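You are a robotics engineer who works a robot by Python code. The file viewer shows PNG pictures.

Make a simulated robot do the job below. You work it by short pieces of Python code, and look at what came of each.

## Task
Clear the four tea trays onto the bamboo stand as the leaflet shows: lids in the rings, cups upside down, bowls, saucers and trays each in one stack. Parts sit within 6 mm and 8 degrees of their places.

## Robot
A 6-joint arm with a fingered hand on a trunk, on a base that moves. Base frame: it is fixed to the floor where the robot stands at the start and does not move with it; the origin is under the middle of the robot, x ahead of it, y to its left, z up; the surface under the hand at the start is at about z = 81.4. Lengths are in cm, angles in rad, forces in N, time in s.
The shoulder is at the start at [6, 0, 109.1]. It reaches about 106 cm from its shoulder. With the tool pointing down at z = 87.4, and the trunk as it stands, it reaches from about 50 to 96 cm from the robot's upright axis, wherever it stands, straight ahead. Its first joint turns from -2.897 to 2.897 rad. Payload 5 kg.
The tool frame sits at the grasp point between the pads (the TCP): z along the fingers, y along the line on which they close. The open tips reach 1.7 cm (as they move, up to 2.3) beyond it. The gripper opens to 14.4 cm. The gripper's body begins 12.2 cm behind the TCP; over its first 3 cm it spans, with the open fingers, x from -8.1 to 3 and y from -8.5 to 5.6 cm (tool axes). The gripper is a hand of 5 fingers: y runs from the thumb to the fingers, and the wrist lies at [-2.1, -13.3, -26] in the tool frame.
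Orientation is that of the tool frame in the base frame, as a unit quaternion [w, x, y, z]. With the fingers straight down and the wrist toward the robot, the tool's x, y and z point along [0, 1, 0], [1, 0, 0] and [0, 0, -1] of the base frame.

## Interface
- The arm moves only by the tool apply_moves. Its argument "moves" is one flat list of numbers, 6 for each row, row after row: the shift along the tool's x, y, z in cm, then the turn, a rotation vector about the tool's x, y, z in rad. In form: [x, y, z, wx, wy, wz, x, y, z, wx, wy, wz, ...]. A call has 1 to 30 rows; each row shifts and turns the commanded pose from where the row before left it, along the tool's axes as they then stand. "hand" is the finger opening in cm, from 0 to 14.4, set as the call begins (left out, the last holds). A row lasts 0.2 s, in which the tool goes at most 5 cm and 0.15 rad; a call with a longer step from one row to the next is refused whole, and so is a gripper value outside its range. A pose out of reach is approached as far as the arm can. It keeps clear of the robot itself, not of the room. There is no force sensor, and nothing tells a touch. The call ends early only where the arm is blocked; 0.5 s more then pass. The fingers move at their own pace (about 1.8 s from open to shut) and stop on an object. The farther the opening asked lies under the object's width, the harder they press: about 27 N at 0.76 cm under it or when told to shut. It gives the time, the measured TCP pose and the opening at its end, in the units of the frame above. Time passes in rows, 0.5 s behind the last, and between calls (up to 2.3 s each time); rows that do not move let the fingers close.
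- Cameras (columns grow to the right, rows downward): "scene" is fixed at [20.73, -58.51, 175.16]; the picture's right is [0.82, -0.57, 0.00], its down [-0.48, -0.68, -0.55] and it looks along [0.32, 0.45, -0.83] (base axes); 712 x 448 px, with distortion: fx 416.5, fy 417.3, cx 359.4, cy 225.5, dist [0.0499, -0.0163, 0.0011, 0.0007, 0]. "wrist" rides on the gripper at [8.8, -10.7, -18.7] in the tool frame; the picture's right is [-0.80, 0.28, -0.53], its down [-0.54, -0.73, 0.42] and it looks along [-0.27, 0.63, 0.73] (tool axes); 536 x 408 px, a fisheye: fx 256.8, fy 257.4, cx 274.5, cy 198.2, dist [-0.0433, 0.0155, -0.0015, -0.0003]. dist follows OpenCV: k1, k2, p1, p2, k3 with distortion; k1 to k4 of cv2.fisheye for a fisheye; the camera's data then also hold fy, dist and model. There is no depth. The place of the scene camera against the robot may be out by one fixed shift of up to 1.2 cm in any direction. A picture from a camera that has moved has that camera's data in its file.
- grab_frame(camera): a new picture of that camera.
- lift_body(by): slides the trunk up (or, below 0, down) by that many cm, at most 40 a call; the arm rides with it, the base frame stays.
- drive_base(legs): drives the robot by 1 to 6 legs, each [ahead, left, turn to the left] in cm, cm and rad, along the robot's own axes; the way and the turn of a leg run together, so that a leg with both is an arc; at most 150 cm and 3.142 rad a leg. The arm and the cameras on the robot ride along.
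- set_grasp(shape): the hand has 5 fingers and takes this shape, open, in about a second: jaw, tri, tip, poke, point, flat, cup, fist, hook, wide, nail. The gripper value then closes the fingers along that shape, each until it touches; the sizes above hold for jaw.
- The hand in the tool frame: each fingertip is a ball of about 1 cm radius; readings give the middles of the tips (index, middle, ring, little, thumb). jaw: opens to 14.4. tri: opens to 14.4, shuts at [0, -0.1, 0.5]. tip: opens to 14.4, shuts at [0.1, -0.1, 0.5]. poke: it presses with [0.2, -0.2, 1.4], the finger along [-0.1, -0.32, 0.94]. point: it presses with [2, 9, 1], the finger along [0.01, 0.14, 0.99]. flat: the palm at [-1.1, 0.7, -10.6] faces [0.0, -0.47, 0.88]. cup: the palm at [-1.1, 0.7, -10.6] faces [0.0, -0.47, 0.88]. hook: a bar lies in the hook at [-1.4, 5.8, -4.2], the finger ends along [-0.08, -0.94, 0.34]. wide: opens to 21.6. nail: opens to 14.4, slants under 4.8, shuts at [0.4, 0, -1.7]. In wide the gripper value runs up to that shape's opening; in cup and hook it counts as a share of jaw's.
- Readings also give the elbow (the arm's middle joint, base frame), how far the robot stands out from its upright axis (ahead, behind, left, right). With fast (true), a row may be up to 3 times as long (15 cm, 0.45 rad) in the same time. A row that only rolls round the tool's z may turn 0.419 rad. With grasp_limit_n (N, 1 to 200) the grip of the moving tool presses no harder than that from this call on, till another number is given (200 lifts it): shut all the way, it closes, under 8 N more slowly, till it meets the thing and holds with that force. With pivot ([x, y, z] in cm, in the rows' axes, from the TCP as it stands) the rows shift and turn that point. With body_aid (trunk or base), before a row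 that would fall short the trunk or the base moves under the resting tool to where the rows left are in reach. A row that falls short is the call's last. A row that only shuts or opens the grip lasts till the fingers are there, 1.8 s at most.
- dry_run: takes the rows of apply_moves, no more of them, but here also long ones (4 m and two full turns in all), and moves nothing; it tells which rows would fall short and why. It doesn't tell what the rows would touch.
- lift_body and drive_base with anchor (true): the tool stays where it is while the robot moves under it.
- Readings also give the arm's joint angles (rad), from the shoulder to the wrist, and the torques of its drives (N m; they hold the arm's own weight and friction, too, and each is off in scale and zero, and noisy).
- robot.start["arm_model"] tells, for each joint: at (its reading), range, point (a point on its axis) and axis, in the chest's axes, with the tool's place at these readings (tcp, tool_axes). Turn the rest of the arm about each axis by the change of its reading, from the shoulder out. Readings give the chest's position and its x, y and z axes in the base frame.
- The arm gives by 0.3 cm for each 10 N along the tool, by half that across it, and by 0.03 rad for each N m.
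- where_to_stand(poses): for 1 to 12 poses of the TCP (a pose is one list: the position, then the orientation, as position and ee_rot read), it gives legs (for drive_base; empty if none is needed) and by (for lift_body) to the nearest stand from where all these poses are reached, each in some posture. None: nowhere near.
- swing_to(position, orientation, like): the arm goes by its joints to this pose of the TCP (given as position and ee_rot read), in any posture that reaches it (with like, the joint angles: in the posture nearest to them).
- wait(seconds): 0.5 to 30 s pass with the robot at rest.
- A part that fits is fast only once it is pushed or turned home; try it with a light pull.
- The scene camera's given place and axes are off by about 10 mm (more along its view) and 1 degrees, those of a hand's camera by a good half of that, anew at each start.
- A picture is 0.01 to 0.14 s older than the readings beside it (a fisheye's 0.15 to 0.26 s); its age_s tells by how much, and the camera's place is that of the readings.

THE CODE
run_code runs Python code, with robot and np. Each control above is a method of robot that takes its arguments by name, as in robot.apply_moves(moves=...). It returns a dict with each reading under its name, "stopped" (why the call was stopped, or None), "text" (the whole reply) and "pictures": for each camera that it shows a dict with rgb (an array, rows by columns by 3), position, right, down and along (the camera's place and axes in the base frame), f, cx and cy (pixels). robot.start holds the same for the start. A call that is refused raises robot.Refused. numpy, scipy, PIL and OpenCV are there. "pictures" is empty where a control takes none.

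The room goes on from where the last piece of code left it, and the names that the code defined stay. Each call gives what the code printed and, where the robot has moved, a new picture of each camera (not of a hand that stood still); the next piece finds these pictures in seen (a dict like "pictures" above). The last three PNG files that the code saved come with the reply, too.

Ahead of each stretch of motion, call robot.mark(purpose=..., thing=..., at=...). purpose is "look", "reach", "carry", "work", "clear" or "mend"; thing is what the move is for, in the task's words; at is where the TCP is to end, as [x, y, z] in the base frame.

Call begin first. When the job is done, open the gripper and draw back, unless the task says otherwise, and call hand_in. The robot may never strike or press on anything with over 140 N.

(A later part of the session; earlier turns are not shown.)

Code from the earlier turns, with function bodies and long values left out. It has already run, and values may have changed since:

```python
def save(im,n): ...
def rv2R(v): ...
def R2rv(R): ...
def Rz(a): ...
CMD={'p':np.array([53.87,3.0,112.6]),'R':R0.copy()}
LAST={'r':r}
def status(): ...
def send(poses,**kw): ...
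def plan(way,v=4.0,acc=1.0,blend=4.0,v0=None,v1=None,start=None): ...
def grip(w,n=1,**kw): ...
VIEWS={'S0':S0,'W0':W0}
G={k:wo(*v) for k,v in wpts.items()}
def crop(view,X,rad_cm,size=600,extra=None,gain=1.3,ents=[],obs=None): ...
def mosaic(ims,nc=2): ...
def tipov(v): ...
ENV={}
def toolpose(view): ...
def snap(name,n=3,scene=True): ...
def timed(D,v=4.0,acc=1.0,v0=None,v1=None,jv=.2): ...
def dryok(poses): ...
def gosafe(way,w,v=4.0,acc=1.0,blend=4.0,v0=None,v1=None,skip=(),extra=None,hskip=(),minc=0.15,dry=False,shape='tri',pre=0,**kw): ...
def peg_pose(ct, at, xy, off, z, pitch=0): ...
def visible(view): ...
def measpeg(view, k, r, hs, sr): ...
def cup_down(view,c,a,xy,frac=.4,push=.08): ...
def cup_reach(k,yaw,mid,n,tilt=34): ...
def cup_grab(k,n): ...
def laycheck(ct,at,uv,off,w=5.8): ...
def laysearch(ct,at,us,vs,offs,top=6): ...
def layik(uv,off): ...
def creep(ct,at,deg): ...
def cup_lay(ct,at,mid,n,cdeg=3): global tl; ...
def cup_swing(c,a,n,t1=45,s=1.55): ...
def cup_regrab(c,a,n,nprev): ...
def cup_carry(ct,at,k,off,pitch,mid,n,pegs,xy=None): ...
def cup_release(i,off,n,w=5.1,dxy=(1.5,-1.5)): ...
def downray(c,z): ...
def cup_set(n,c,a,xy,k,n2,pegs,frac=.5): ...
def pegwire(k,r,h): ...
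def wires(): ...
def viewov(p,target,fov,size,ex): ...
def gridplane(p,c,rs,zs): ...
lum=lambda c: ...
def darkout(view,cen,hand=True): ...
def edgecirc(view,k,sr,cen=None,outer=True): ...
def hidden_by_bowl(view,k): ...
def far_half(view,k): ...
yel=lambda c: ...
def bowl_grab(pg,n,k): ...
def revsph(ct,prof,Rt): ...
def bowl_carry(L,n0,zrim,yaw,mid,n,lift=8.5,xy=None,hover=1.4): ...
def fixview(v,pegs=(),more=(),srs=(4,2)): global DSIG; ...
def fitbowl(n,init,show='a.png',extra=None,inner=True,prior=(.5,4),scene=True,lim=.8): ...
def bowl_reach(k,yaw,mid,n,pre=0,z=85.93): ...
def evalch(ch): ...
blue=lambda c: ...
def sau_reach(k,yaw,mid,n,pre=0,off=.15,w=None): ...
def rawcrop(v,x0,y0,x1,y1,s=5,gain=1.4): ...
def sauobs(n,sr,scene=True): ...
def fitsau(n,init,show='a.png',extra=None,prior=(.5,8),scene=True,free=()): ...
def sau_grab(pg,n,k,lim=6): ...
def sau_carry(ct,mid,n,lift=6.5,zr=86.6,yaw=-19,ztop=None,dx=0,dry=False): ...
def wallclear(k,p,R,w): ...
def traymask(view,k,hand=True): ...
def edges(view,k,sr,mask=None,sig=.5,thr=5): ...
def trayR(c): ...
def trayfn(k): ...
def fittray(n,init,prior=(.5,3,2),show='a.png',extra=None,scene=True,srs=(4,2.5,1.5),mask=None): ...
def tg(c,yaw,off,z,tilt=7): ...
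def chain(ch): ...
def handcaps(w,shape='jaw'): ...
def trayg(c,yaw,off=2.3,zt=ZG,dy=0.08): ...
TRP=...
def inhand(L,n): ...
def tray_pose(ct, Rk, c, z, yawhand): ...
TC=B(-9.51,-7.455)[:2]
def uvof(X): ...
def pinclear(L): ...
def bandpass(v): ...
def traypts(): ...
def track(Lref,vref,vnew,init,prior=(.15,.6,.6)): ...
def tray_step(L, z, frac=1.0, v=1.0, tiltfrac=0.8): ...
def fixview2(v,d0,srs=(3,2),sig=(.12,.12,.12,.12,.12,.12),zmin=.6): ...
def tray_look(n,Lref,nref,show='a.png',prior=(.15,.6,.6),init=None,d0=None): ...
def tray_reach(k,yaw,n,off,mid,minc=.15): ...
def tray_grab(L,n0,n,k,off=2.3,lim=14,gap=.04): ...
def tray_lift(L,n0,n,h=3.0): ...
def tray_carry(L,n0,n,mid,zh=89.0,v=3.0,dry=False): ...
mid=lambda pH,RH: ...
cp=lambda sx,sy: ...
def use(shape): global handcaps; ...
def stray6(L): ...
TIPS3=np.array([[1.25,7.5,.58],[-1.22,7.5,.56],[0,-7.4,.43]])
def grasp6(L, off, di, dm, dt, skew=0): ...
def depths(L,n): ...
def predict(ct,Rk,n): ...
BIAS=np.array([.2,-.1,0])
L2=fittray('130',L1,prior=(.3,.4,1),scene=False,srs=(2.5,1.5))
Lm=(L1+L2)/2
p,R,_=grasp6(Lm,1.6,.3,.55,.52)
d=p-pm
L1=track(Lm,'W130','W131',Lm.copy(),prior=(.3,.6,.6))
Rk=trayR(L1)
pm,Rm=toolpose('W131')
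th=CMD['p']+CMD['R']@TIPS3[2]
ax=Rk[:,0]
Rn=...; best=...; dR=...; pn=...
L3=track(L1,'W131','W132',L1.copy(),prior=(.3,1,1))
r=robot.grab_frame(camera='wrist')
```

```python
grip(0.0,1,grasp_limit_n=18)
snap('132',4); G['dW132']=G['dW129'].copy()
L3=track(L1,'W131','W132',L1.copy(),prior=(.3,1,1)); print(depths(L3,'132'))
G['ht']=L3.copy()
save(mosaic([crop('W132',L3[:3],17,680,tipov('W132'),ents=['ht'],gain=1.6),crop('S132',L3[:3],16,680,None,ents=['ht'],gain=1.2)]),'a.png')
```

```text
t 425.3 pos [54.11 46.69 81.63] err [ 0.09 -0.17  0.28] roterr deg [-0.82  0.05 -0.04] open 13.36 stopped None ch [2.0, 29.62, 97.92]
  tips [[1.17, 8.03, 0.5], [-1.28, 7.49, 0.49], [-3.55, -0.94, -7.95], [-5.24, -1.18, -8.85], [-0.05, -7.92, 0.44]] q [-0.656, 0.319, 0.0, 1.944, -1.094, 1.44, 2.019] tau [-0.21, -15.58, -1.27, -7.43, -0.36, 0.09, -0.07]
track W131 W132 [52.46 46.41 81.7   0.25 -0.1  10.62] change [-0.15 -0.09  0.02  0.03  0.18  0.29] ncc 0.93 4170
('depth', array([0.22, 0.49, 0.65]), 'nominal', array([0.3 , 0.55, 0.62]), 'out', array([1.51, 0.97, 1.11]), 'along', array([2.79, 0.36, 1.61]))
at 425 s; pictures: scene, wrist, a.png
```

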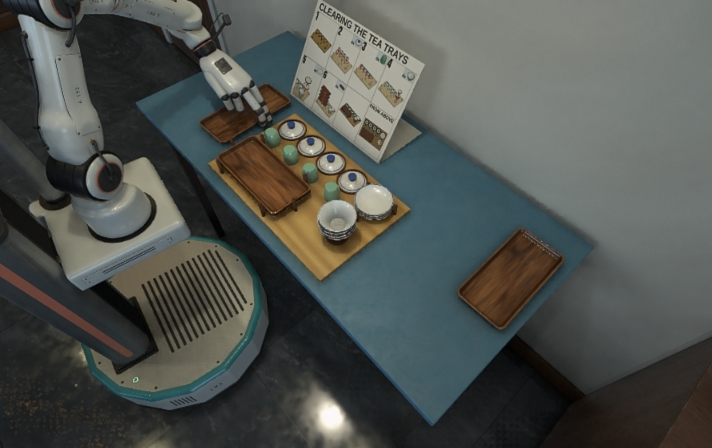

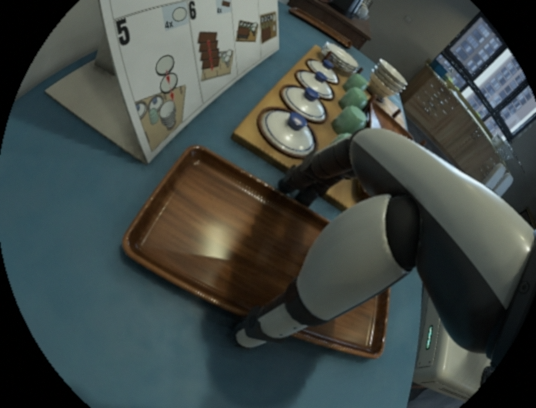

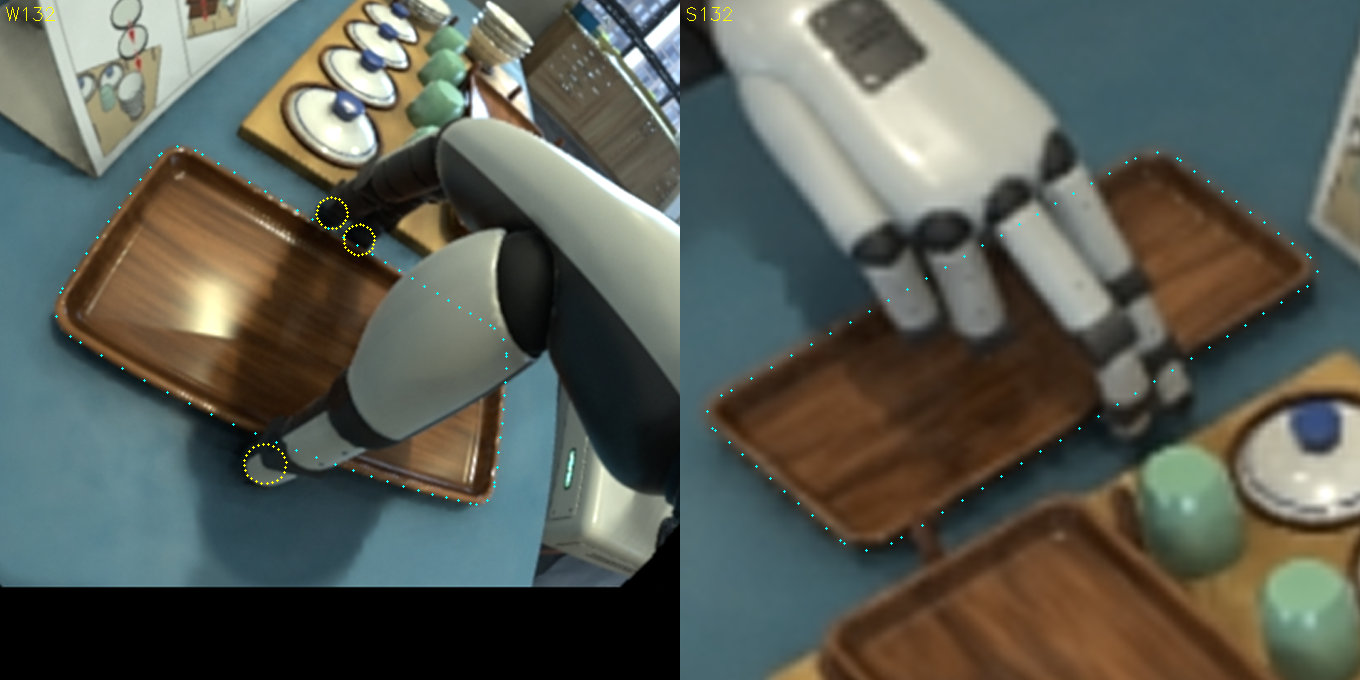

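```python
for n in range(104,133):
    v='W%d'%n
    if v in VIEWS:
        st=VIEWS[v]['state']; tp=np.array(st['fingertips'])
        print(n,st['shape'],st.get('opening',st.get('hand')),tp[0],tp[1],tp[4],np.round(st['position'],2))
print(LAST['r']['text'])
Lc=L3[:3]; Rk=trayR(L3)
a=crop('W132',Lc+Rk@[1.6,-7.5,-.5],5,680,tipov('W132'),ents=['ht'],gain=2.6)
b=crop('W132',Lc+Rk@[1.6,7.5,-.5],5,680,tipov('W132'),ents=['ht'],gain=2.0)
c=crop('S132',Lc+Rk@[1.6,-7.5,-.5],6,680,None,gain=1.6)
d=crop('S131',Lc+Rk@[1.6,-7.5,-.5],6,680,None,gain=1.6)
save(mosaic([a,b,c,d]),'a.png')
```

```text
104 jaw 13.78 [0.8  8.12 0.52] [-1.52  8.18  0.55] [ 0.   -8.28  0.28] [ 79.08 -23.19  84.4 ]
105 jaw 12.97 [0.83 7.57 0.57] [-1.54  7.61  0.55] [-0.01 -7.26  0.49] [ 79.13 -23.01  81.79]
106 jaw 12.83 [0.85 7.6  0.48] [-1.6   7.6   0.44] [ 0.05 -7.38  0.45] [ 79.28 -23.16  84.19]
107 jaw 12.81 [0.88 7.59 0.46] [-1.66  7.45  0.61] [-0.03 -7.41  0.41] [ 79.25 -23.21  84.23]
108 jaw 12.88 [0.8  7.49 0.56] [-1.66  7.45  0.61] [-0.03 -7.41  0.41] [44.36 16.43 89.29]
109 jaw 12.88 [0.8  7.49 0.56] [-1.66  7.45  0.61] [-0.03 -7.41  0.41] [44.82 16.34 87.54]
110 jaw 12.87 [0.85 7.57 0.67] [-1.66  7.45  0.61] [-0.03 -7.41  0.41] [44.83 16.41 83.23]
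111 jaw 13.6 [0.77 7.92 0.53] [-1.56  7.99  0.52] [-0.02 -8.23  0.34] [44.75 16.37 83.14]
112 jaw 14.01 [0.73 7.85 0.56] [-1.57  8.15  0.6 ] [-0.05 -8.32  0.24] [ 49.93 -39.77  84.14]
113 jaw 13.53 [0.74 7.53 0.61] [-1.65  7.43  0.68] [-0.05 -7.67  0.35] [ 50.04 -39.95  81.81]
114 jaw 13.34 [0.8  7.24 0.68] [-1.63  7.25  0.63] [-0.05 -7.67  0.35] [ 50.12 -40.05  84.81]
115 jaw 13.33 [0.8  7.24 0.68] [-1.42  7.28  0.62] [-0.05 -7.67  0.35] [ 50.09 -40.03  84.82]
116 jaw 13.33 [0.8  7.24 0.68] [-1.42  7.28  0.62] [-0.05 -7.67  0.35] [ 50.09 -40.03  84.82]
117 jaw 7.8 [0.9  7.69 0.63] [-1.59  2.76  0.5 ] [ 0.   -4.28  0.42] [44.53 16.49 89.01]
118 jaw 7.8 [0.9  7.69 0.63] [-1.59  2.76  0.5 ] [ 0.   -4.28  0.42] [44.53 16.49 89.01]
119 tri 13.56 [1.2  7.95 0.62] [-1.2   8.27  0.64] [ 0.07 -8.21  0.36] [43.52 14.04 95.49]
120 tri 13.56 [1.2  7.95 0.62] [-1.2   8.27  0.64] [ 0.07 -8.21  0.36] [41.73  4.37 90.53]
121 tri 13.56 [1.2  7.95 0.62] [-1.2   8.27  0.64] [ 0.07 -8.21  0.36] [43.75  3.57 87.72]
122 tri 12.82 [1.26 7.65 0.57] [-1.19  7.41  0.6 ] [ 0.18 -7.28  0.41] [43.69  3.44 87.83]
123 tri 12.82 [1.33 7.71 0.6 ] [-1.15  7.48  0.63] [-0.06 -7.19  0.36] [44.06  3.53 89.86]
124 tri 12.8 [1.33 7.71 0.6 ] [-1.15  7.48  0.63] [-0.02 -7.23  0.39] [44.8  16.71 89.04]
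125 tri 12.8 [1.33 7.71 0.6 ] [-1.15  7.48  0.63] [-0.02 -7.23  0.39] [44.87 16.56 87.39]
126 tri 12.91 [1.16 7.67 0.58] [-1.15  7.48  0.63] [-0.02 -7.23  0.39] [44.94 16.76 84.48]
127 tri 14.04 [1.16 7.67 0.58] [-1.21  7.99  0.57] [-0.05 -8.09  0.17] [44.74 16.63 84.43]
128 tri 14.3 [1.17 8.03 0.5 ] [-1.18  8.2   0.6 ] [ 0.   -8.23  0.24] [44.54 16.67 87.55]
129 tri 14.3 [1.17 8.03 0.5 ] [-1.18  8.2   0.6 ] [ 0.   -8.23  0.24] [53.97 47.03 84.89]
130 tri 14.3 [1.17 8.03 0.5 ] [-1.18  8.2   0.6 ] [ 0.   -8.23  0.24] [54.17 46.96 81.91]
131 tri 14.3 [1.17 8.03 0.5 ] [-1.18  8.2   0.6 ] [ 0.   -8.23  0.24] [54.2  46.91 81.74]
132 tri 13.36 [1.17 8.03 0.5 ] [-1.28  7.49  0.49] [-0.05 -7.92  0.44] [54.11 46.69 81.63]
time: 425.3
position: [54.11, 46.69, 81.63]
ee_rot: [0.004, 0.994, 0.094, 0.057]
opening: 13.36
shape: tri
fingertips: [[1.17, 8.03, 0.5], [-1.28, 7.49, 0.49], [-3.55, -0.94, -7.95], [-5.24, -1.18, -8.85], [-0.05, -7.92, 0.44]]
joint angles: [-0.656, 0.319, 0.0, 1.944, -1.094, 1.44, 2.019]
joint torques: [-0.21, -15.58, -1.27, -7.43, -0.36, 0.09, -0.07]
elbow: [19.85, 38.69, 130.13]
joints allow a turn about the tool's z of: [1.92, -1.571]
trunk travel left (down, up): [-38.9, 20.1]
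robot x, y, heading: [1.72, 29.39, 0.002]
stands out: [57.7, 31.9, 36.5, 31.9]
chest position: [2.0, 29.62, 97.92]
chest axes: [[1.0, 0.0, -0.0006], [0.0, 1.0, -0.001], [0.0006, 0.001, 1.0]]
at 425 s; pictures: a.png
```

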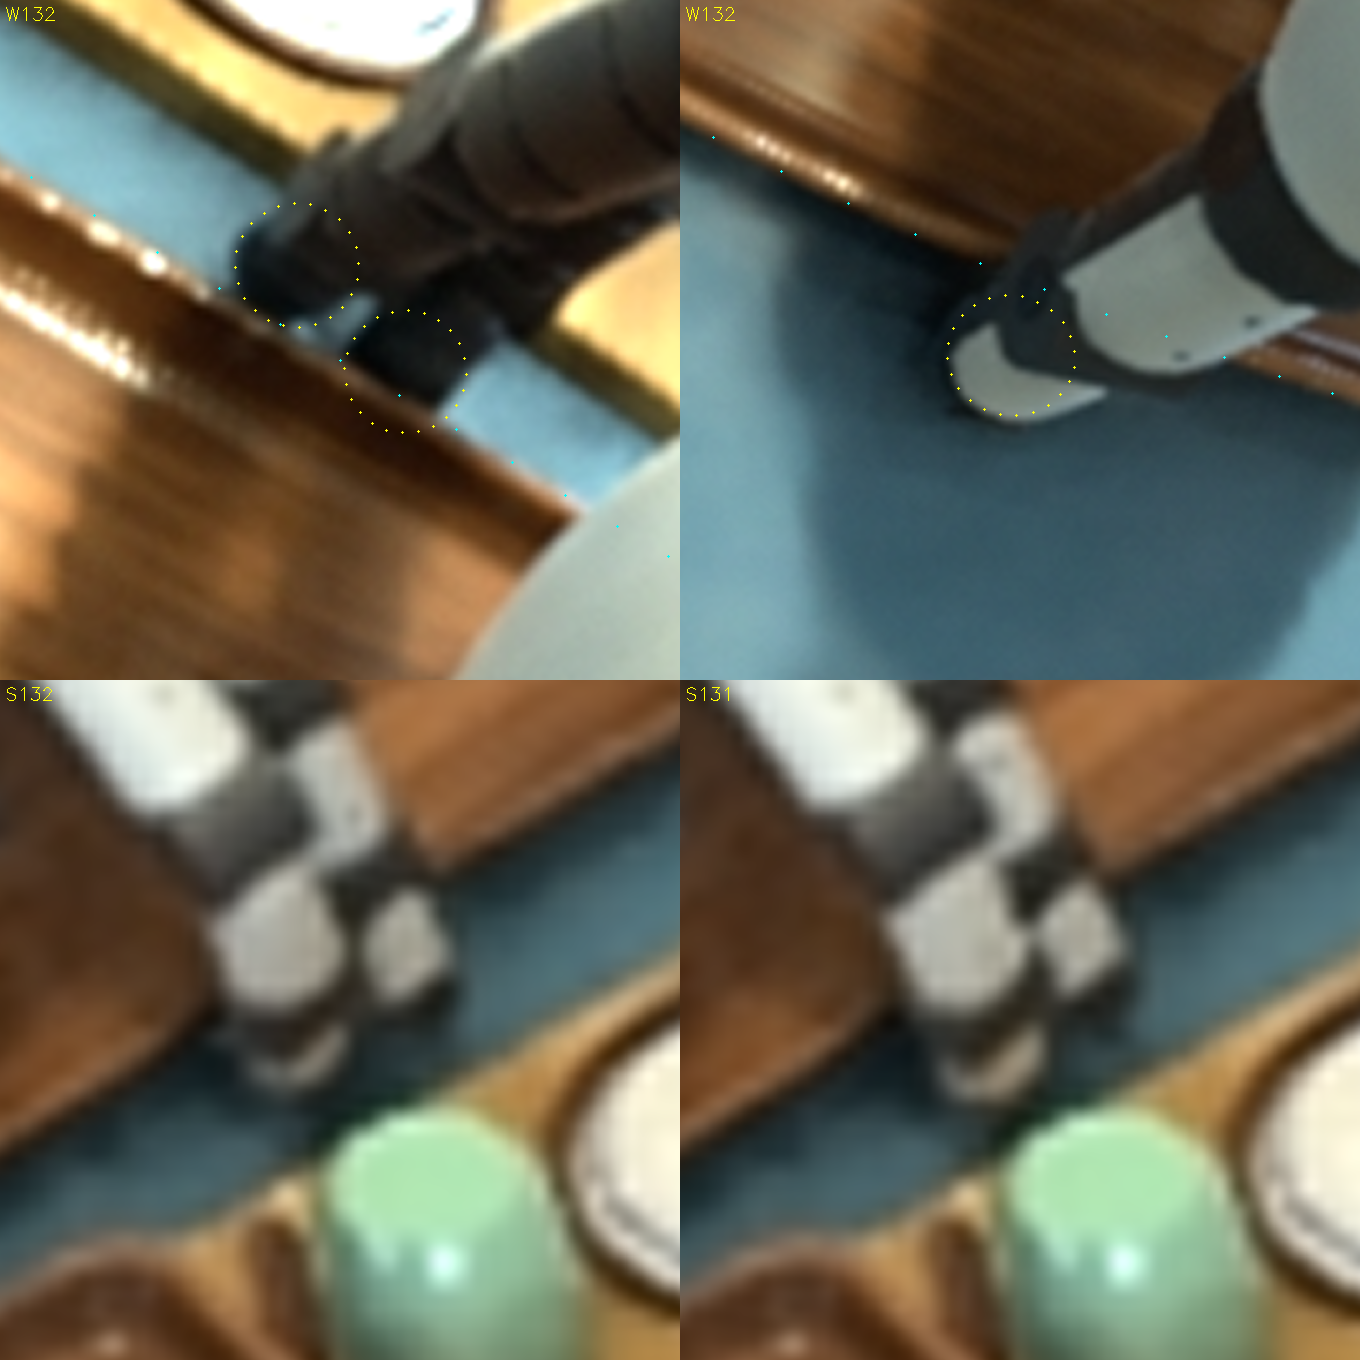

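```python
fi=CMD['p']+CMD['R']@TIPS3[:2].mean(0); ax=trayR(L3)[:,0]
for s in (1,-1):
    dR=rv2R(ax*s*np.radians(.95)); pn=fi+dR@(CMD['p']-fi); Rn=dR@CMD['R']
    dz=((pn+TIPS3@Rn.T)-(CMD['p']+TIPS3@CMD['R'].T))[:,2]
    if dz[2]>0: best=(pn+[0,0,.03],Rn,dz)
print(best[2])
send([best[:2]]*4,hand=0.0,grasp_limit_n=18)
snap('133',4); G['dW133']=G['dW129'].copy()
L4=track(L3,'W132','W133',L3.copy(),prior=(.3,1,1)); print(depths(L4,'133'))
Lc=L4[:3]; Rk=trayR(L4); G['ht']=L4.copy()
a=crop('W133',Lc+Rk@[1.6,-7.5,-.5],5,680,tipov('W133'),ents=['ht'],gain=2.6)
b=crop('W133',Lc+Rk@[1.6,7.5,-.5],5,680,tipov('W133'),ents=['ht'],gain=2.0)
save(mosaic([a,b]),'a.png')
```

```text
[ 0.   -0.    0.25]
t 426.6 pos [54.17 46.88 81.82] err [0.15 0.03 0.32] roterr deg [-0.52  0.1   0.04] open 13.1 stopped None ch [2.0, 29.62, 97.92]
  tips [[1.17, 7.51, 0.66], [-1.26, 7.39, 0.5], [-3.5, -0.94, -8.8], [-5.14, -0.87, -9.69], [0.06, -7.46, 0.52]] q [-0.646, 0.305, 0.0, 1.948, -1.072, 1.421, 2.009] tau [-0.13, -15.82, -0.67, -8.05, -0.31, 0.01, -0.22]
track W132 W133 [52.5  46.43 81.75  0.16 -0.17 10.73] change [ 0.04  0.02  0.04 -0.1  -0.07  0.11] ncc 0.93 4142
('depth', array([0.42, 0.52, 0.35]), 'nominal', array([0.33, 0.58, 0.27]), 'out', array([0.88, 0.75, 0.78]), 'along', array([2.86, 0.42, 1.78]))
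at 427 s; pictures: scene, wrist, a.png
```

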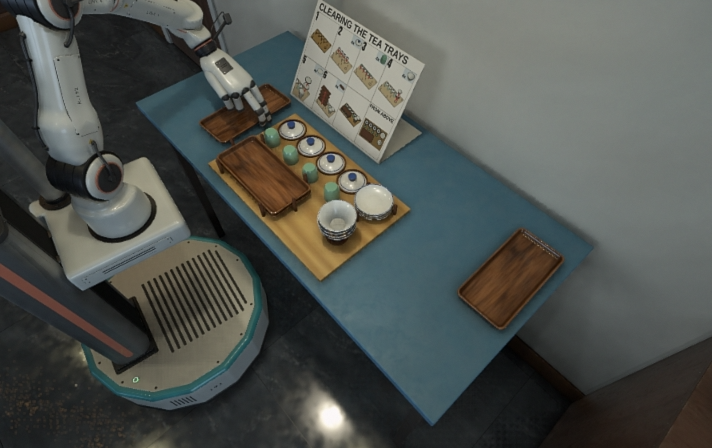

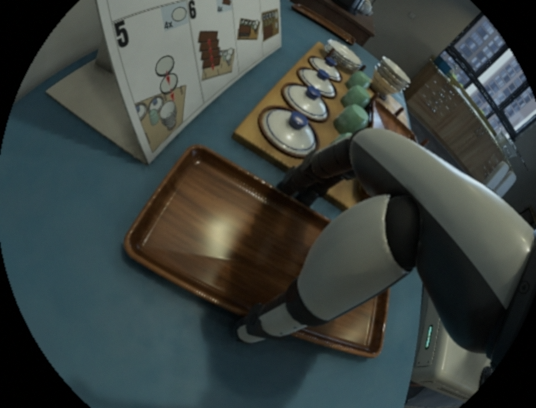

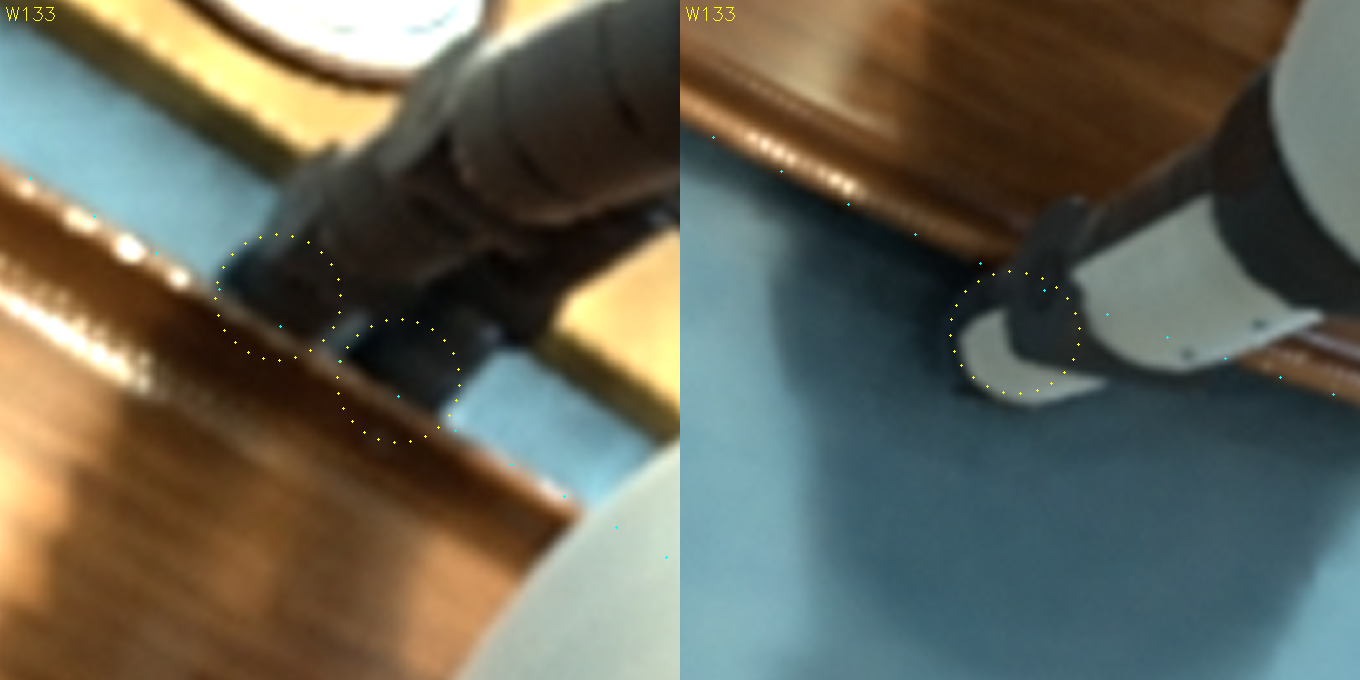

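```python
robot.mark(purpose='carry',thing='tea tray',at=[44.4,17.1,85.9])
poses=plan([(CMD['p']+[0,0,3.2],None)],v=1.4,acc=.45)
send(poses); snap('134',4); G['dW134']=G['dW129'].copy()
L5=track(L4,'W133','W134',predict(*inhand(L4,'133'),'134'),prior=(.3,2,1)); print(depths(L5,'134'))
G['ht']=L5.copy()
save(mosaic([crop('W134',L5[:3],17,680,tipov('W134'),ents=['ht'],gain=1.6),crop('S134',L5[:3],16,680,None,ents=['ht'],gain=1.2)]),'a.png')
```

```text
t 428.1 pos [54.05 46.82 84.85] err [ 0.03 -0.03  0.15] roterr deg [ 0.4   0.31 -0.14] open 13.03 stopped None ch [2.02, 29.63, 97.91]
  tips [[1.26, 7.44, 0.62], [-1.12, 7.2, 0.56], [-3.48, -0.73, -9.31], [-5.2, -0.82, -9.98], [0.1, -7.54, 0.51]] q [-0.641, 0.253, 0.0, 1.932, -1.068, 1.475, 1.939] tau [0.85, -18.26, -0.95, -9.5, -1.81, 0.47, -0.09]
track W133 W134 [52.39 46.48 84.74  0.71 -0.33 10.24] change [ 0.03  0.1  -0.03 -0.23 -0.33 -0.37] ncc 0.94 4118
('depth', array([0.39, 0.57, 0.28]), 'nominal', array([0.35, 0.59, 0.21]), 'out', array([0.87, 0.64, 0.78]), 'along', array([2.94, 0.56, 1.72]))
at 428 s; pictures: scene, wrist, a.png
```

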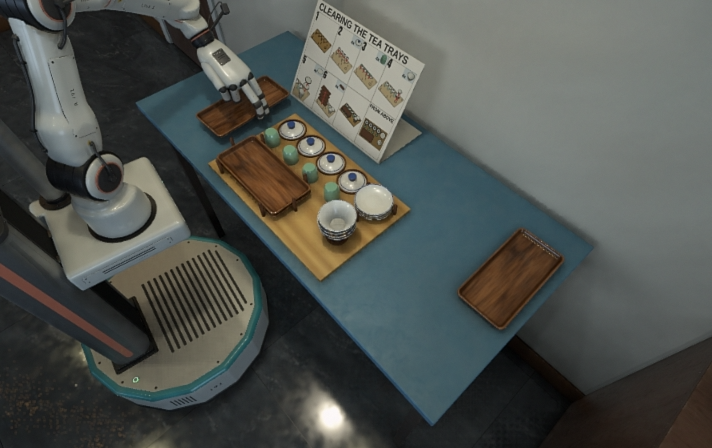

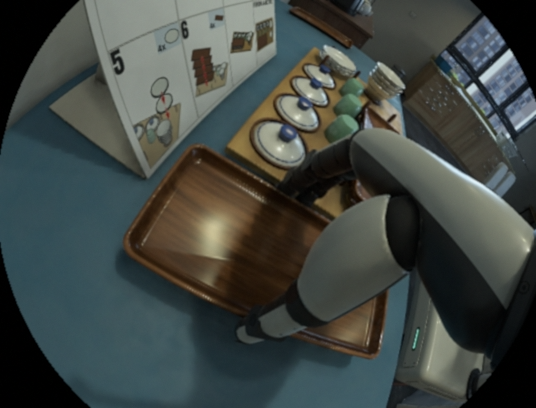

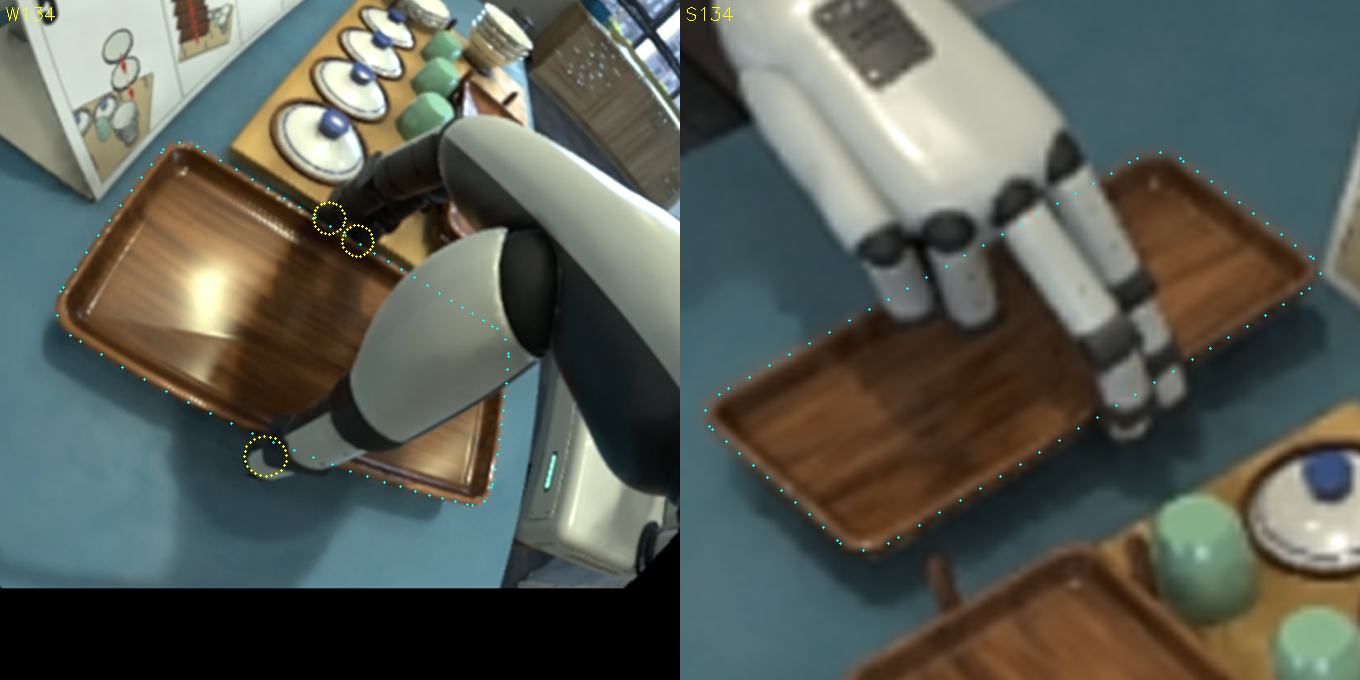

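```python
snap('135',4); G['dW135']=G['dW129'].copy()
L6=track(L5,'W134','W135',L5.copy(),prior=(.3,2,1)); print(depths(L6,'135'))
ct,Rk=inhand(L6,'135'); print(ct)
held=(ct+TRP@Rk.T,np.zeros(len(TRP)))
ENV.pop('yL',None)
pH,RH=tray_pose(ct,Rk,TC,89.4,-172.2); pH=pH+BIAS; print(pH)
def sl(Ra,Rb,f): return rv2R(R2rv(Rb@Ra.T)*f)@Ra
p1=CMD['p'].copy(); R1=CMD['R'].copy()
way=[(p1+[-1.0,0,5.0],sl(R1,RH,.0),2.5),(np.r_[48.5,38,90.8],sl(R1,RH,.35),5),(np.r_[pH[:2]+[-.3,4],90.6],sl(R1,RH,.97),3),(pH,RH)]
poses,Q=gosafe(way,12.9,v=2.6,acc=.4,extra=held,minc=1.0,dry=True)
for p,R in poses: 
    X=p+held[0]@R.T; print(p,round(np.degrees(np.arctan2(R[1,1],R[0,1])),0),sorted([(round(float(f(X).min()),1),k) for k,f in ENV.items()])[:3])
```

```text
track W134 W135 [52.39 46.48 84.74  0.72 -0.32 10.24] change [-0.   -0.   -0.    0.    0.01  0.  ] ncc 1.00 4130
('depth', array([0.39, 0.57, 0.27]), 'nominal', array([0.35, 0.58, 0.21]), 'out', array([0.87, 0.64, 0.78]), 'along', array([2.94, 0.57, 1.72]))
[-1.61 -0.11 -0.  ]
[44.42 17.04 89.56]
rows 28 err 0.000 min|q5| 1.48 dq [0.05 0.02 0.01 0.01 0.06 0.03] margin [2.21 1.6  0.63 1.77 0.78 0.72] qend [ 0.12  0.21  1.86 -0.93  2.06  2.27]
clear [3.15, 3.69, 4.55, 5.78, 6.0, 5.34, 4.44, 3.81, 3.54, 2.96, 2.99, 2.95, 3.22, 3.81, 4.59, 4.82, 4.37, 3.52, 3.05, 2.64, 3.01, 4.07, 3.56, 3.09, 2.77, 2.65, 2.7, 2.76] (2.64, 'T1', 'thumb')
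held  [2.93, 3.63, 4.47, 4.63, 5.12, 5.09, 4.8, 4.31, 3.64, 2.94, 2.3, 1.97, 1.99, 1.98, 2.01, 2.01, 1.98, 1.96, 1.97, 1.91, 1.95, 1.9, 1.87, 1.76, 1.36, 1.15, 1.32, 1.31] (1.15, 'T6')
[53.96 46.85 85.03] -79.0 [(2.9, 'table'), (4.1, 'leaflet'), (4.4, 'T6')]
[53.82 46.85 85.72] -79.0 [(3.6, 'table'), (4.4, 'T6'), (4.6, 'leaflet')]
[53.6  46.85 86.8 ] -79.0 [(4.5, 'T6'), (4.7, 'table'), (5.3, 'leaflet')]
[53.28 46.79 88.24] -79.0 [(4.6, 'T6'), (6.1, 'table'), (6.3, 'leaflet')]
[52.66 46.09 89.66] -82.0 [(5.1, 'T6'), (7.3, 'ts2'), (7.6, 'board')]
[52.05 44.96 89.94] -86.0 [(5.1, 'T6'), (6.9, 'ts2'), (7.3, 'board')]
[51.4  43.68 90.09] -91.0 [(4.8, 'T6'), (6.3, 'cup1'), (6.3, 'ts2')]
[50.75 42.39 90.25] -96.0 [(4.3, 'T6'), (5.0, 'cup1'), (5.3, 'lid1')]
[50.09 41.11 90.41] -100.0 [(3.6, 'T6'), (3.8, 'cup1'), (4.5, 'lid1')]
[49.45 39.82 90.57] -105.0 [(2.9, 'T6'), (3.0, 'cup1'), (4.0, 'T1')]
[48.87 38.51 90.68] -110.0 [(2.3, 'T6'), (2.7, 'T1'), (3.0, 'cup1')]
[48.37 37.17 90.75] -114.0 [(2.0, 'T1'), (2.0, 'T6'), (3.1, 'cup1')]
[47.94 35.8  90.77] -119.0 [(2.0, 'T6'), (2.1, 'T1'), (3.1, 'cup1')]
[47.57 34.42 90.76] -124.0 [(2.0, 'T6'), (2.1, 'T1'), (3.1, 'cup1')]
[47.22 33.03 90.74] -129.0 [(2.0, 'T6'), (2.1, 'T1'), (3.1, 'cup1')]
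[46.86 31.64 90.72] -133.0 [(2.0, 'T6'), (2.1, 'T1'), (3.1, 'cup1')]
[46.5  30.25 90.71] -138.0 [(2.0, 'T1'), (2.0, 'T6'), (3.0, 'cup1')]
[46.14 28.86 90.69] -143.0 [(2.0, 'T1'), (2.0, 'T6'), (3.0, 'cup1')]
[45.78 27.47 90.68] -147.0 [(2.0, 'T1'), (2.0, 'T6'), (3.0, 'cup1')]
[45.42 26.08 90.66] -152.0 [(1.9, 'T1'), (1.9, 'T6'), (2.8, 'T5')]
[45.06 24.69 90.64] -157.0 [(1.9, 'T6'), (2.0, 'T1'), (2.5, 'T5')]
[44.7  23.31 90.63] -162.0 [(1.9, 'T6'), (2.1, 'T1'), (2.3, 'T5')]
[44.39 22.07 90.61] -166.0 [(1.9, 'T6'), (2.2, 'T1'), (2.2, 'T5')]
[44.22 20.55 90.42] -169.0 [(1.8, 'T6'), (1.9, 'T2'), (2.1, 'T1')]
[44.26 19.1  90.1 ] -171.0 [(1.4, 'T6'), (1.5, 'T2'), (1.8, 'T1')]
[44.34 18.04 89.82] -171.0 [(1.2, 'T6'), (1.4, 'T2'), (1.6, 'T1')]
[44.39 17.36 89.64] -172.0 [(1.3, 'T2'), (1.3, 'T6'), (1.5, 'T1')]
[44.42 17.04 89.56] -172.0 [(1.3, 'T1'), (1.3, 'T3'), (1.4, 'T2')]
at 428 s; pictures: scene, wrist
```

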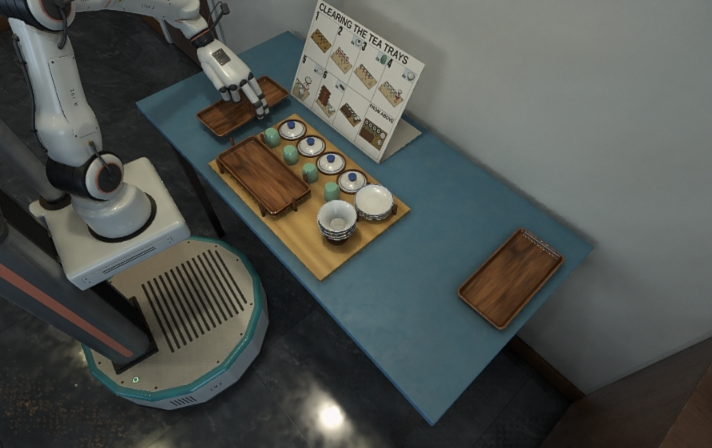

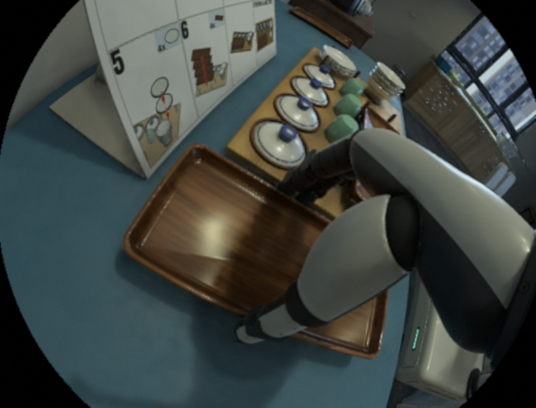

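```python
keep=G['ht'].copy()
def refit(n,off):
    pt,Rt=toolpose('W'+n); y=np.degrees(np.arctan2(Rt[1,1],Rt[0,1]))+90
    c=pt-Rz(y)@[off,0,0]
    import io,contextlib
    with contextlib.redirect_stdout(io.StringIO()):
        L=fittray(n,np.r_[c,0,0,y],prior=(1,5,3),scene=False,show=None,srs=(9,6,4,2.5,1.5))
    return L
for n,off in [('107',2.1),('108',2.1),('109',2.1),('114',2.1),('116',2.1),('123',2.1),('124',2.1),('125',2.1),('133',1.6),('135',1.6)]:
    L=refit(n,off); d=depths(L,n); print(n,L,d[1],d[5],d[7])
G['ht']=keep
```

```text
107 [ 76.84 -22.93  84.25   0.53  -2.15  -5.61] [0.14 0.52 0.06 0.78] [0.95 0.83 0.83 0.71] [ 3.32  0.8  -1.48  2.42]
108 [ 42.99  18.32  87.84   1.71   6.38 -84.3 ] [-0.77 -0.38 -0.71 -1.88] [0.01 0.03 0.18 1.49] [ 2.94  0.51 -1.79  1.51]
109 [ 43.35  18.12  86.07   2.07   6.18 -84.12] [-0.77 -0.36 -0.68 -1.8 ] [-0.03 -0.    0.13  1.53] [ 2.91  0.48 -1.82  1.51]
114 [ 50.04 -38.03  84.61   1.11   0.04 -83.95] [0.1  0.4  0.13 0.43] [0.76 0.79 0.84 0.82] [ 2.91  0.5  -1.86  2.01]
116 [ 50.04 -37.97  84.56   0.1   -0.62 -83.66] [ 0.03  0.25 -0.01  0.48] [0.81 0.85 0.91 0.78] [ 2.9   0.69 -1.86  2.07]
123 [ 43.74   5.88  90.06  -8.71 -19.49 259.58] [ 2.41  2.84 -0.11] [0.57 0.24 0.81] [3.47 1.04 2.19]
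124 [ 43.59  18.22  88.27   1.53   4.43 -84.36] [-0.27  0.23 -1.04] [0.29 0.08 1.28] [3.14 0.71 1.52]
125 [ 43.66  18.21  86.89   1.29   3.13 -83.57] [-0.33  0.18 -0.81] [0.25 0.05 1.34] [3.19 0.76 1.51]
133 [52.51 46.43 81.74 -0.1  -0.12 10.64] [0.44 0.55 0.31] [0.87 0.75 0.78] [2.86 0.42 1.76]
135 [52.32 46.5  84.81  1.74 -1.13 10.44] [0.4  0.55 0.49] [0.92 0.68 0.74] [2.98 0.6  1.82]
at 428 s; pictures: none, as the robot has not moved
```

```python
LAST['r']=robot.wait(seconds=1.5); status()
snap('136',4); G['dW136']=G['dW129'].copy()
L7=track(L6,'W135','W136',predict(*inhand(L6,'135'),'136'),prior=(.3,2,1)); print(depths(L7,'136'))
```

```text
t 429.6 pos [54.07 46.84 84.9 ] err [ 0.05 -0.01  0.2 ] roterr deg [ 0.4   0.31 -0.14] open 12.98 stopped None ch [2.02, 29.63, 97.91]
  tips [[1.26, 7.44, 0.62], [-1.12, 7.2, 0.56], [-3.48, -0.73, -9.31], [-5.2, -0.82, -9.98], [0.02, -7.45, 0.47]] q [-0.641, 0.253, 0.0, 1.93, -1.07, 1.477, 1.939] tau [0.95, -18.23, -0.39, -9.11, -1.71, 0.35, -0.1]
track W135 W136 [52.41 46.5  84.78  0.72 -0.33 10.25] change [-0.   -0.   -0.    0.01  0.01  0.02] ncc 1.00 4130
('depth', array([0.38, 0.57, 0.24]), 'nominal', array([0.35, 0.58, 0.2 ]), 'out', array([0.87, 0.64, 0.69]), 'along', array([2.94, 0.57, 1.65]))
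at 430 s; pictures: scene, wrist
```

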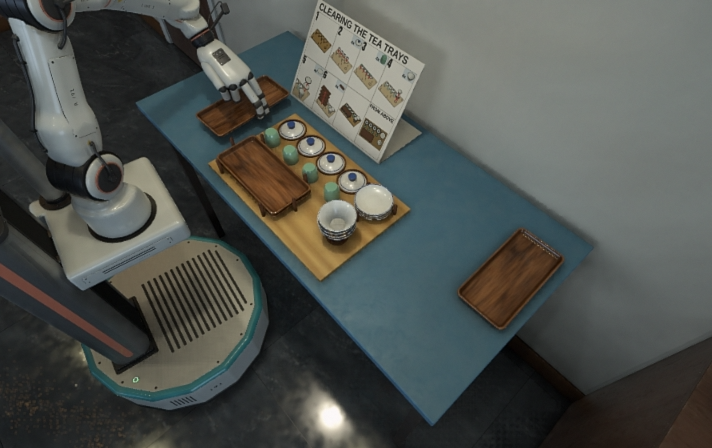

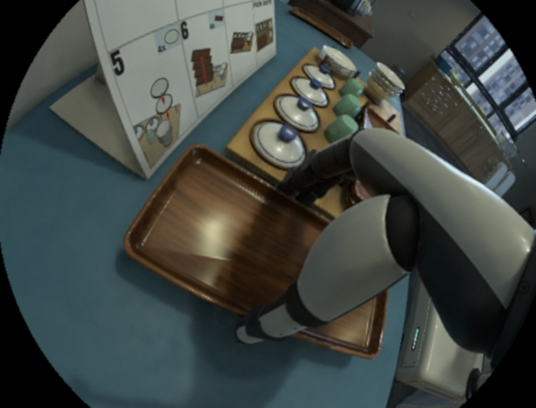

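```python
way=[(p1+[-1.0,0,5.2],sl(R1,RH,.0),2.5),(np.r_[48.5,38,91.0],sl(R1,RH,.35),5),(np.r_[pH[:2]+[-.3,4],90.9],sl(R1,RH,.97),3),(pH,RH)]
gosafe(way,12.9,v=2.6,acc=.4,extra=held,minc=1.0)
L8=tray_look('137',L7,'136',prior=(.2,1,1)); print(depths(L8,'137'))
```

```text
rows 28 err 0.000 min|q5| 1.48 dq [0.05 0.03 0.01 0.01 0.06 0.03] margin [2.21 1.59 0.63 1.76 0.77 0.73] qend [ 0.12  0.21  1.86 -0.93  2.06  2.27]
clear [3.15, 3.69, 4.56, 5.81, 6.14, 5.49, 4.62, 3.99, 3.71, 3.13, 3.14, 3.11, 3.37, 3.94, 4.7, 4.96, 4.52, 3.77, 3.27, 2.88, 3.23, 4.26, 3.83, 3.32, 2.92, 2.72, 2.72, 2.76] (2.72, 'cup2', 'thumb')
held  [2.93, 3.63, 4.46, 4.63, 5.2, 5.2, 4.95, 4.41, 3.76, 3.09, 2.49, 2.18, 2.2, 2.2, 2.23, 2.24, 2.22, 2.21, 2.23, 2.18, 2.22, 2.19, 2.16, 1.97, 1.51, 1.23, 1.34, 1.31] (1.23, 'T6')
t 436.2 pos [44.43 17.12 89.48] err [ 0.01  0.08 -0.08] roterr deg [ 0.16  0.08 -0.07] open 12.94 stopped None ch [1.9, 29.64, 98.04]
  tips [[1.26, 7.44, 0.62], [-1.12, 7.2, 0.56], [-3.48, -0.73, -9.31], [-5.2, -0.82, -9.98], [0.02, -7.45, 0.47]] q [0.12, 0.216, 0.0, 1.855, -0.927, 2.059, 2.271] tau [0.72, -17.04, -0.81, -8.24, -0.67, 1.42, -0.05]
W137 [ 0.09 -0.14  0.1   0.07  0.17 -0.05] tool shift [-0.24  0.04  0.07] rms 0.33 [('C2C3', 1), ('C3C4', 9), ('C4C1', 4), ('L2', 12), ('L3', 28), ('L4', 22)]
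track W136 W137 [ 44.07  18.73  89.41   0.31   0.25 -82.03] change [-0.02 -0.01  0.    0.02  0.01  0.26] ncc 0.63 4128
pins [0.35, 0.28, 0.24, 0.27, 0.2, 0.27] off [-0.04 -0.  ] yaw 0.19588651203621055
('depth', array([0.39, 0.57, 0.24]), 'nominal', array([0.35, 0.58, 0.21]), 'out', array([0.86, 0.62, 0.71]), 'along', array([2.9 , 0.52, 1.67]))
at 436 s; pictures: scene, wrist, a.png
```

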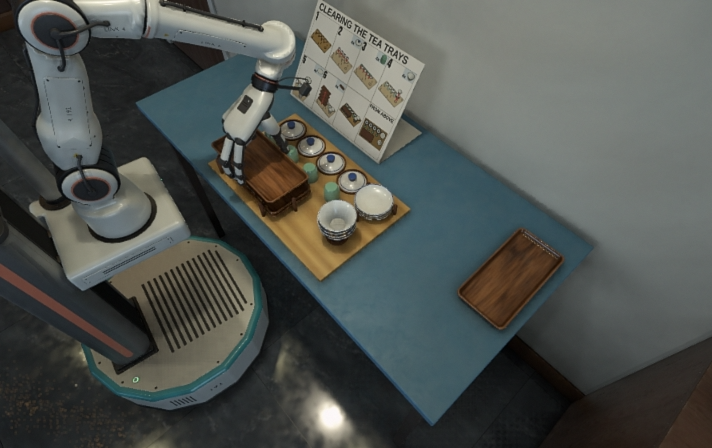

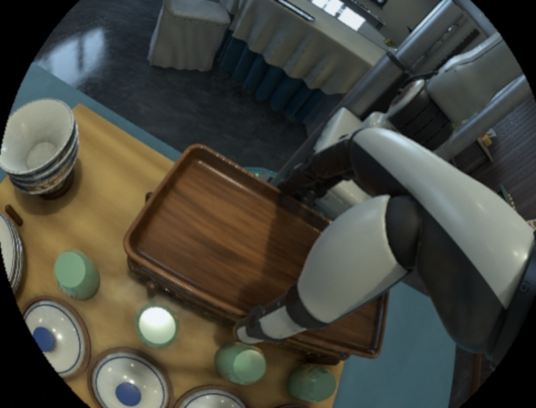

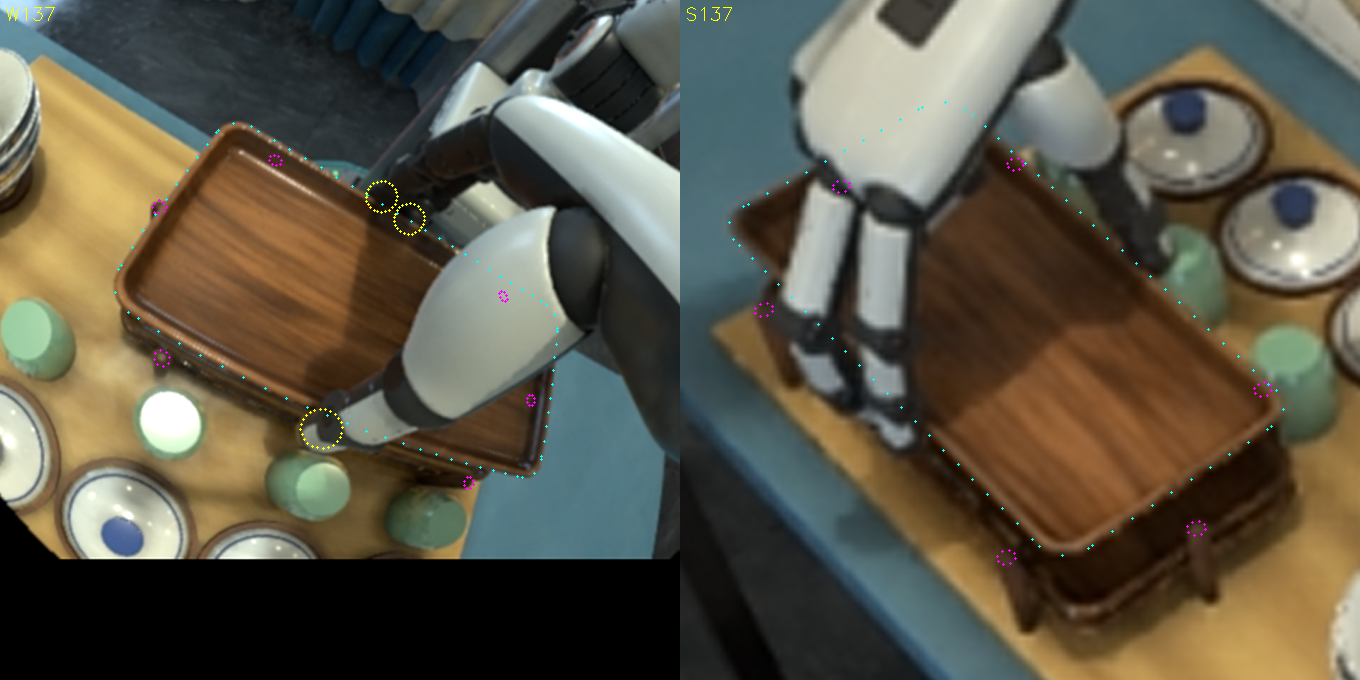

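```python
tray_step(L8,87.3,v=1.2)
L9=tray_look('138',L8,'137'); print(depths(L9,'138'))
```

```text
step [ 0.03  0.   -2.11] [-0.25 -0.2  -0.2 ]
rows 4 err 0.000 min|q5| 1.98 dq [0.   0.01 0.01 0.01 0.03 0.02] margin [2.74 1.68 0.68 1.94 0.8  0.67] qend [ 0.12  0.24  1.88 -0.89  1.98  2.33]
t 437.4 pos [44.53 17.27 87.39] err [ 0.08  0.23 -0.06] roterr deg [ 0.24  0.4  -0.37] open 12.94 stopped None ch [1.9, 29.64, 98.05]
  tips [[1.26, 7.44, 0.62], [-1.12, 7.2, 0.56], [-3.48, -0.73, -9.31], [-5.2, -0.82, -9.98], [0.02, -7.45, 0.47]] q [0.122, 0.244, 0.0, 1.876, -0.888, 1.995, 2.323] tau [1.01, -17.57, -1.09, -8.51, -0.74, 1.31, 0.0]
W138 [ 0.05 -0.26  0.16  0.03  0.18  0.07] tool shift [-0.33 -0.04  0.06] rms 0.40 [('T3', 2), ('C2C3', 1), ('C3C4', 9), ('C4C1', 3), ('L2', 8), ('L3', 24), ('L4', 18)]
track W137 W138 [ 44.07  18.76  87.28   0.14   0.3  -82.6 ] change [-0.    0.   -0.   -0.   -0.    0.01] ncc 0.99 4129
pins [0.25, 0.37, 0.26, 0.18, 0.3, 0.24] off [-0.03  0.03] yaw -0.37217801393242667
('depth', array([0.39, 0.57, 0.24]), 'nominal', array([0.35, 0.58, 0.21]), 'out', array([0.86, 0.62, 0.71]), 'along', array([2.9 , 0.52, 1.67]))
at 437 s; pictures: scene, wrist, a.png
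```

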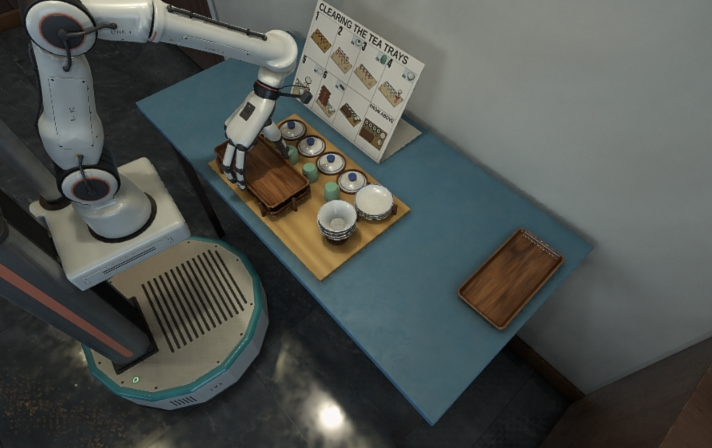

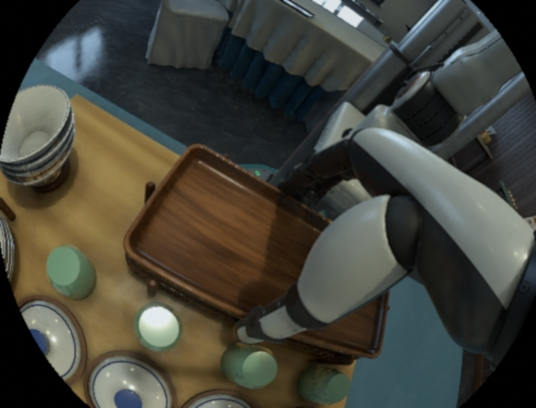

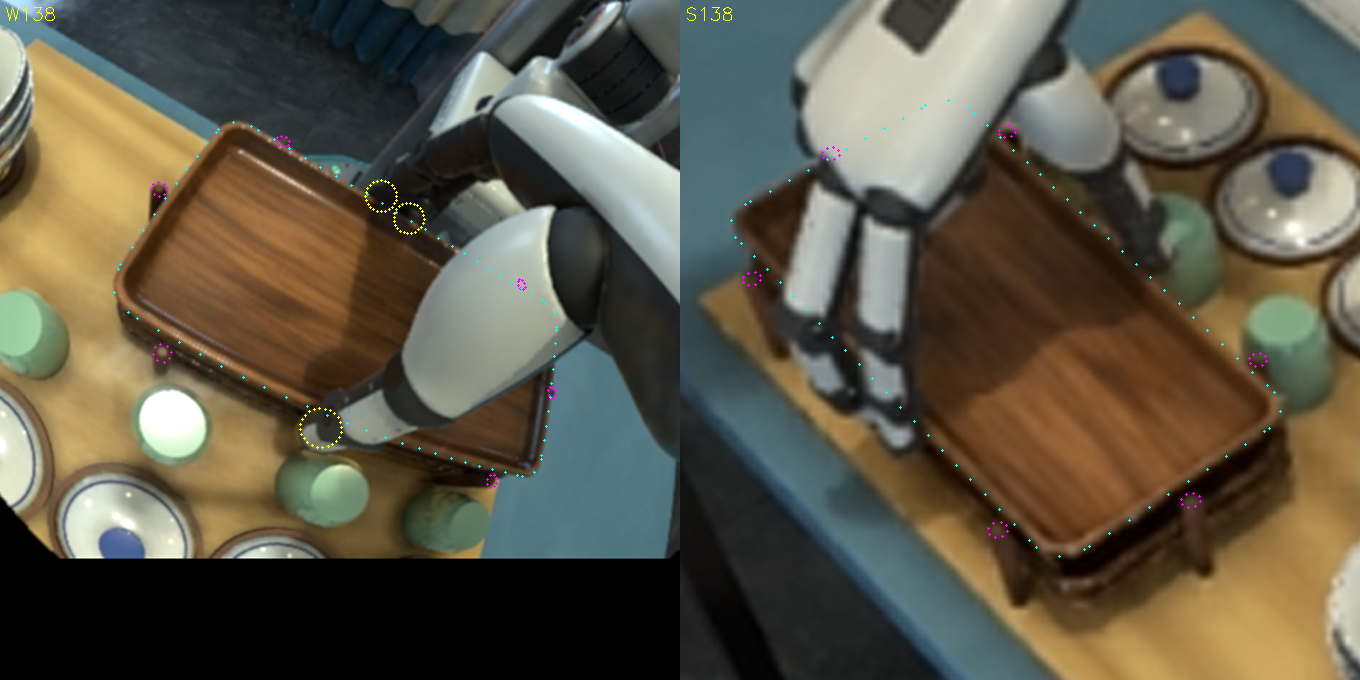

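```python
tray_step(L9,85.72,v=0.9)
L10=tray_look('139',L9,'138',prior=(.3,1,.6)); print(depths(L10,'139'))
```

```text
step [ 0.04 -0.03 -1.55] [-0.11 -0.24  0.37]
rows 4 err 0.000 min|q5| 1.92 dq [0.   0.01 0.01 0.01 0.03 0.02] margin [2.74 1.71 0.66 1.97 0.87 0.63] qend [ 0.12  0.26  1.9  -0.86  1.92  2.37]
t 438.6 pos [44.52 17.17 86.22] err [0.03 0.16 0.32] roterr deg [-0.   -0.25 -0.13] open 13.19 stopped None ch [1.86, 29.65, 98.06]
  tips [[1.19, 7.4, 0.73], [-1.12, 7.2, 0.56], [-3.48, -0.73, -9.31], [-5.2, -0.82, -9.98], [0.2, -7.46, 0.48]] q [0.117, 0.251, 0.0, 1.901, -0.862, 1.93, 2.368] tau [0.19, -13.51, -0.75, -7.15, -0.15, 1.03, -0.38]
W139 [ 0.11 -0.16  0.2   0.03  0.18  0.1 ] tool shift [-0.32  0.06 -0.  ] rms 0.41 [('T3', 4), ('C2C3', 1), ('C3C4', 9), ('C4C1', 2), ('L2', 5), ('L3', 23), ('L4', 17)]
track W138 W139 [ 44.14  18.77  85.86  -0.54  -0.2  -82.34] change [ 0.06 -0.01 -0.13 -0.23  0.36 -0.28] ncc 0.97 4128
pins [0.23, 0.26, 0.26, 0.29, 0.33, 0.24] off [0.03 0.04] yaw -0.12004696800379122
('depth', array([0.43, 0.49, 0.06]), 'nominal', array([0.28, 0.5 , 0.03]), 'out', array([0.86, 0.67, 0.67]), 'along', array([2.86, 0.54, 1.8 ]))
at 439 s; pictures: scene, wrist, a.png
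```

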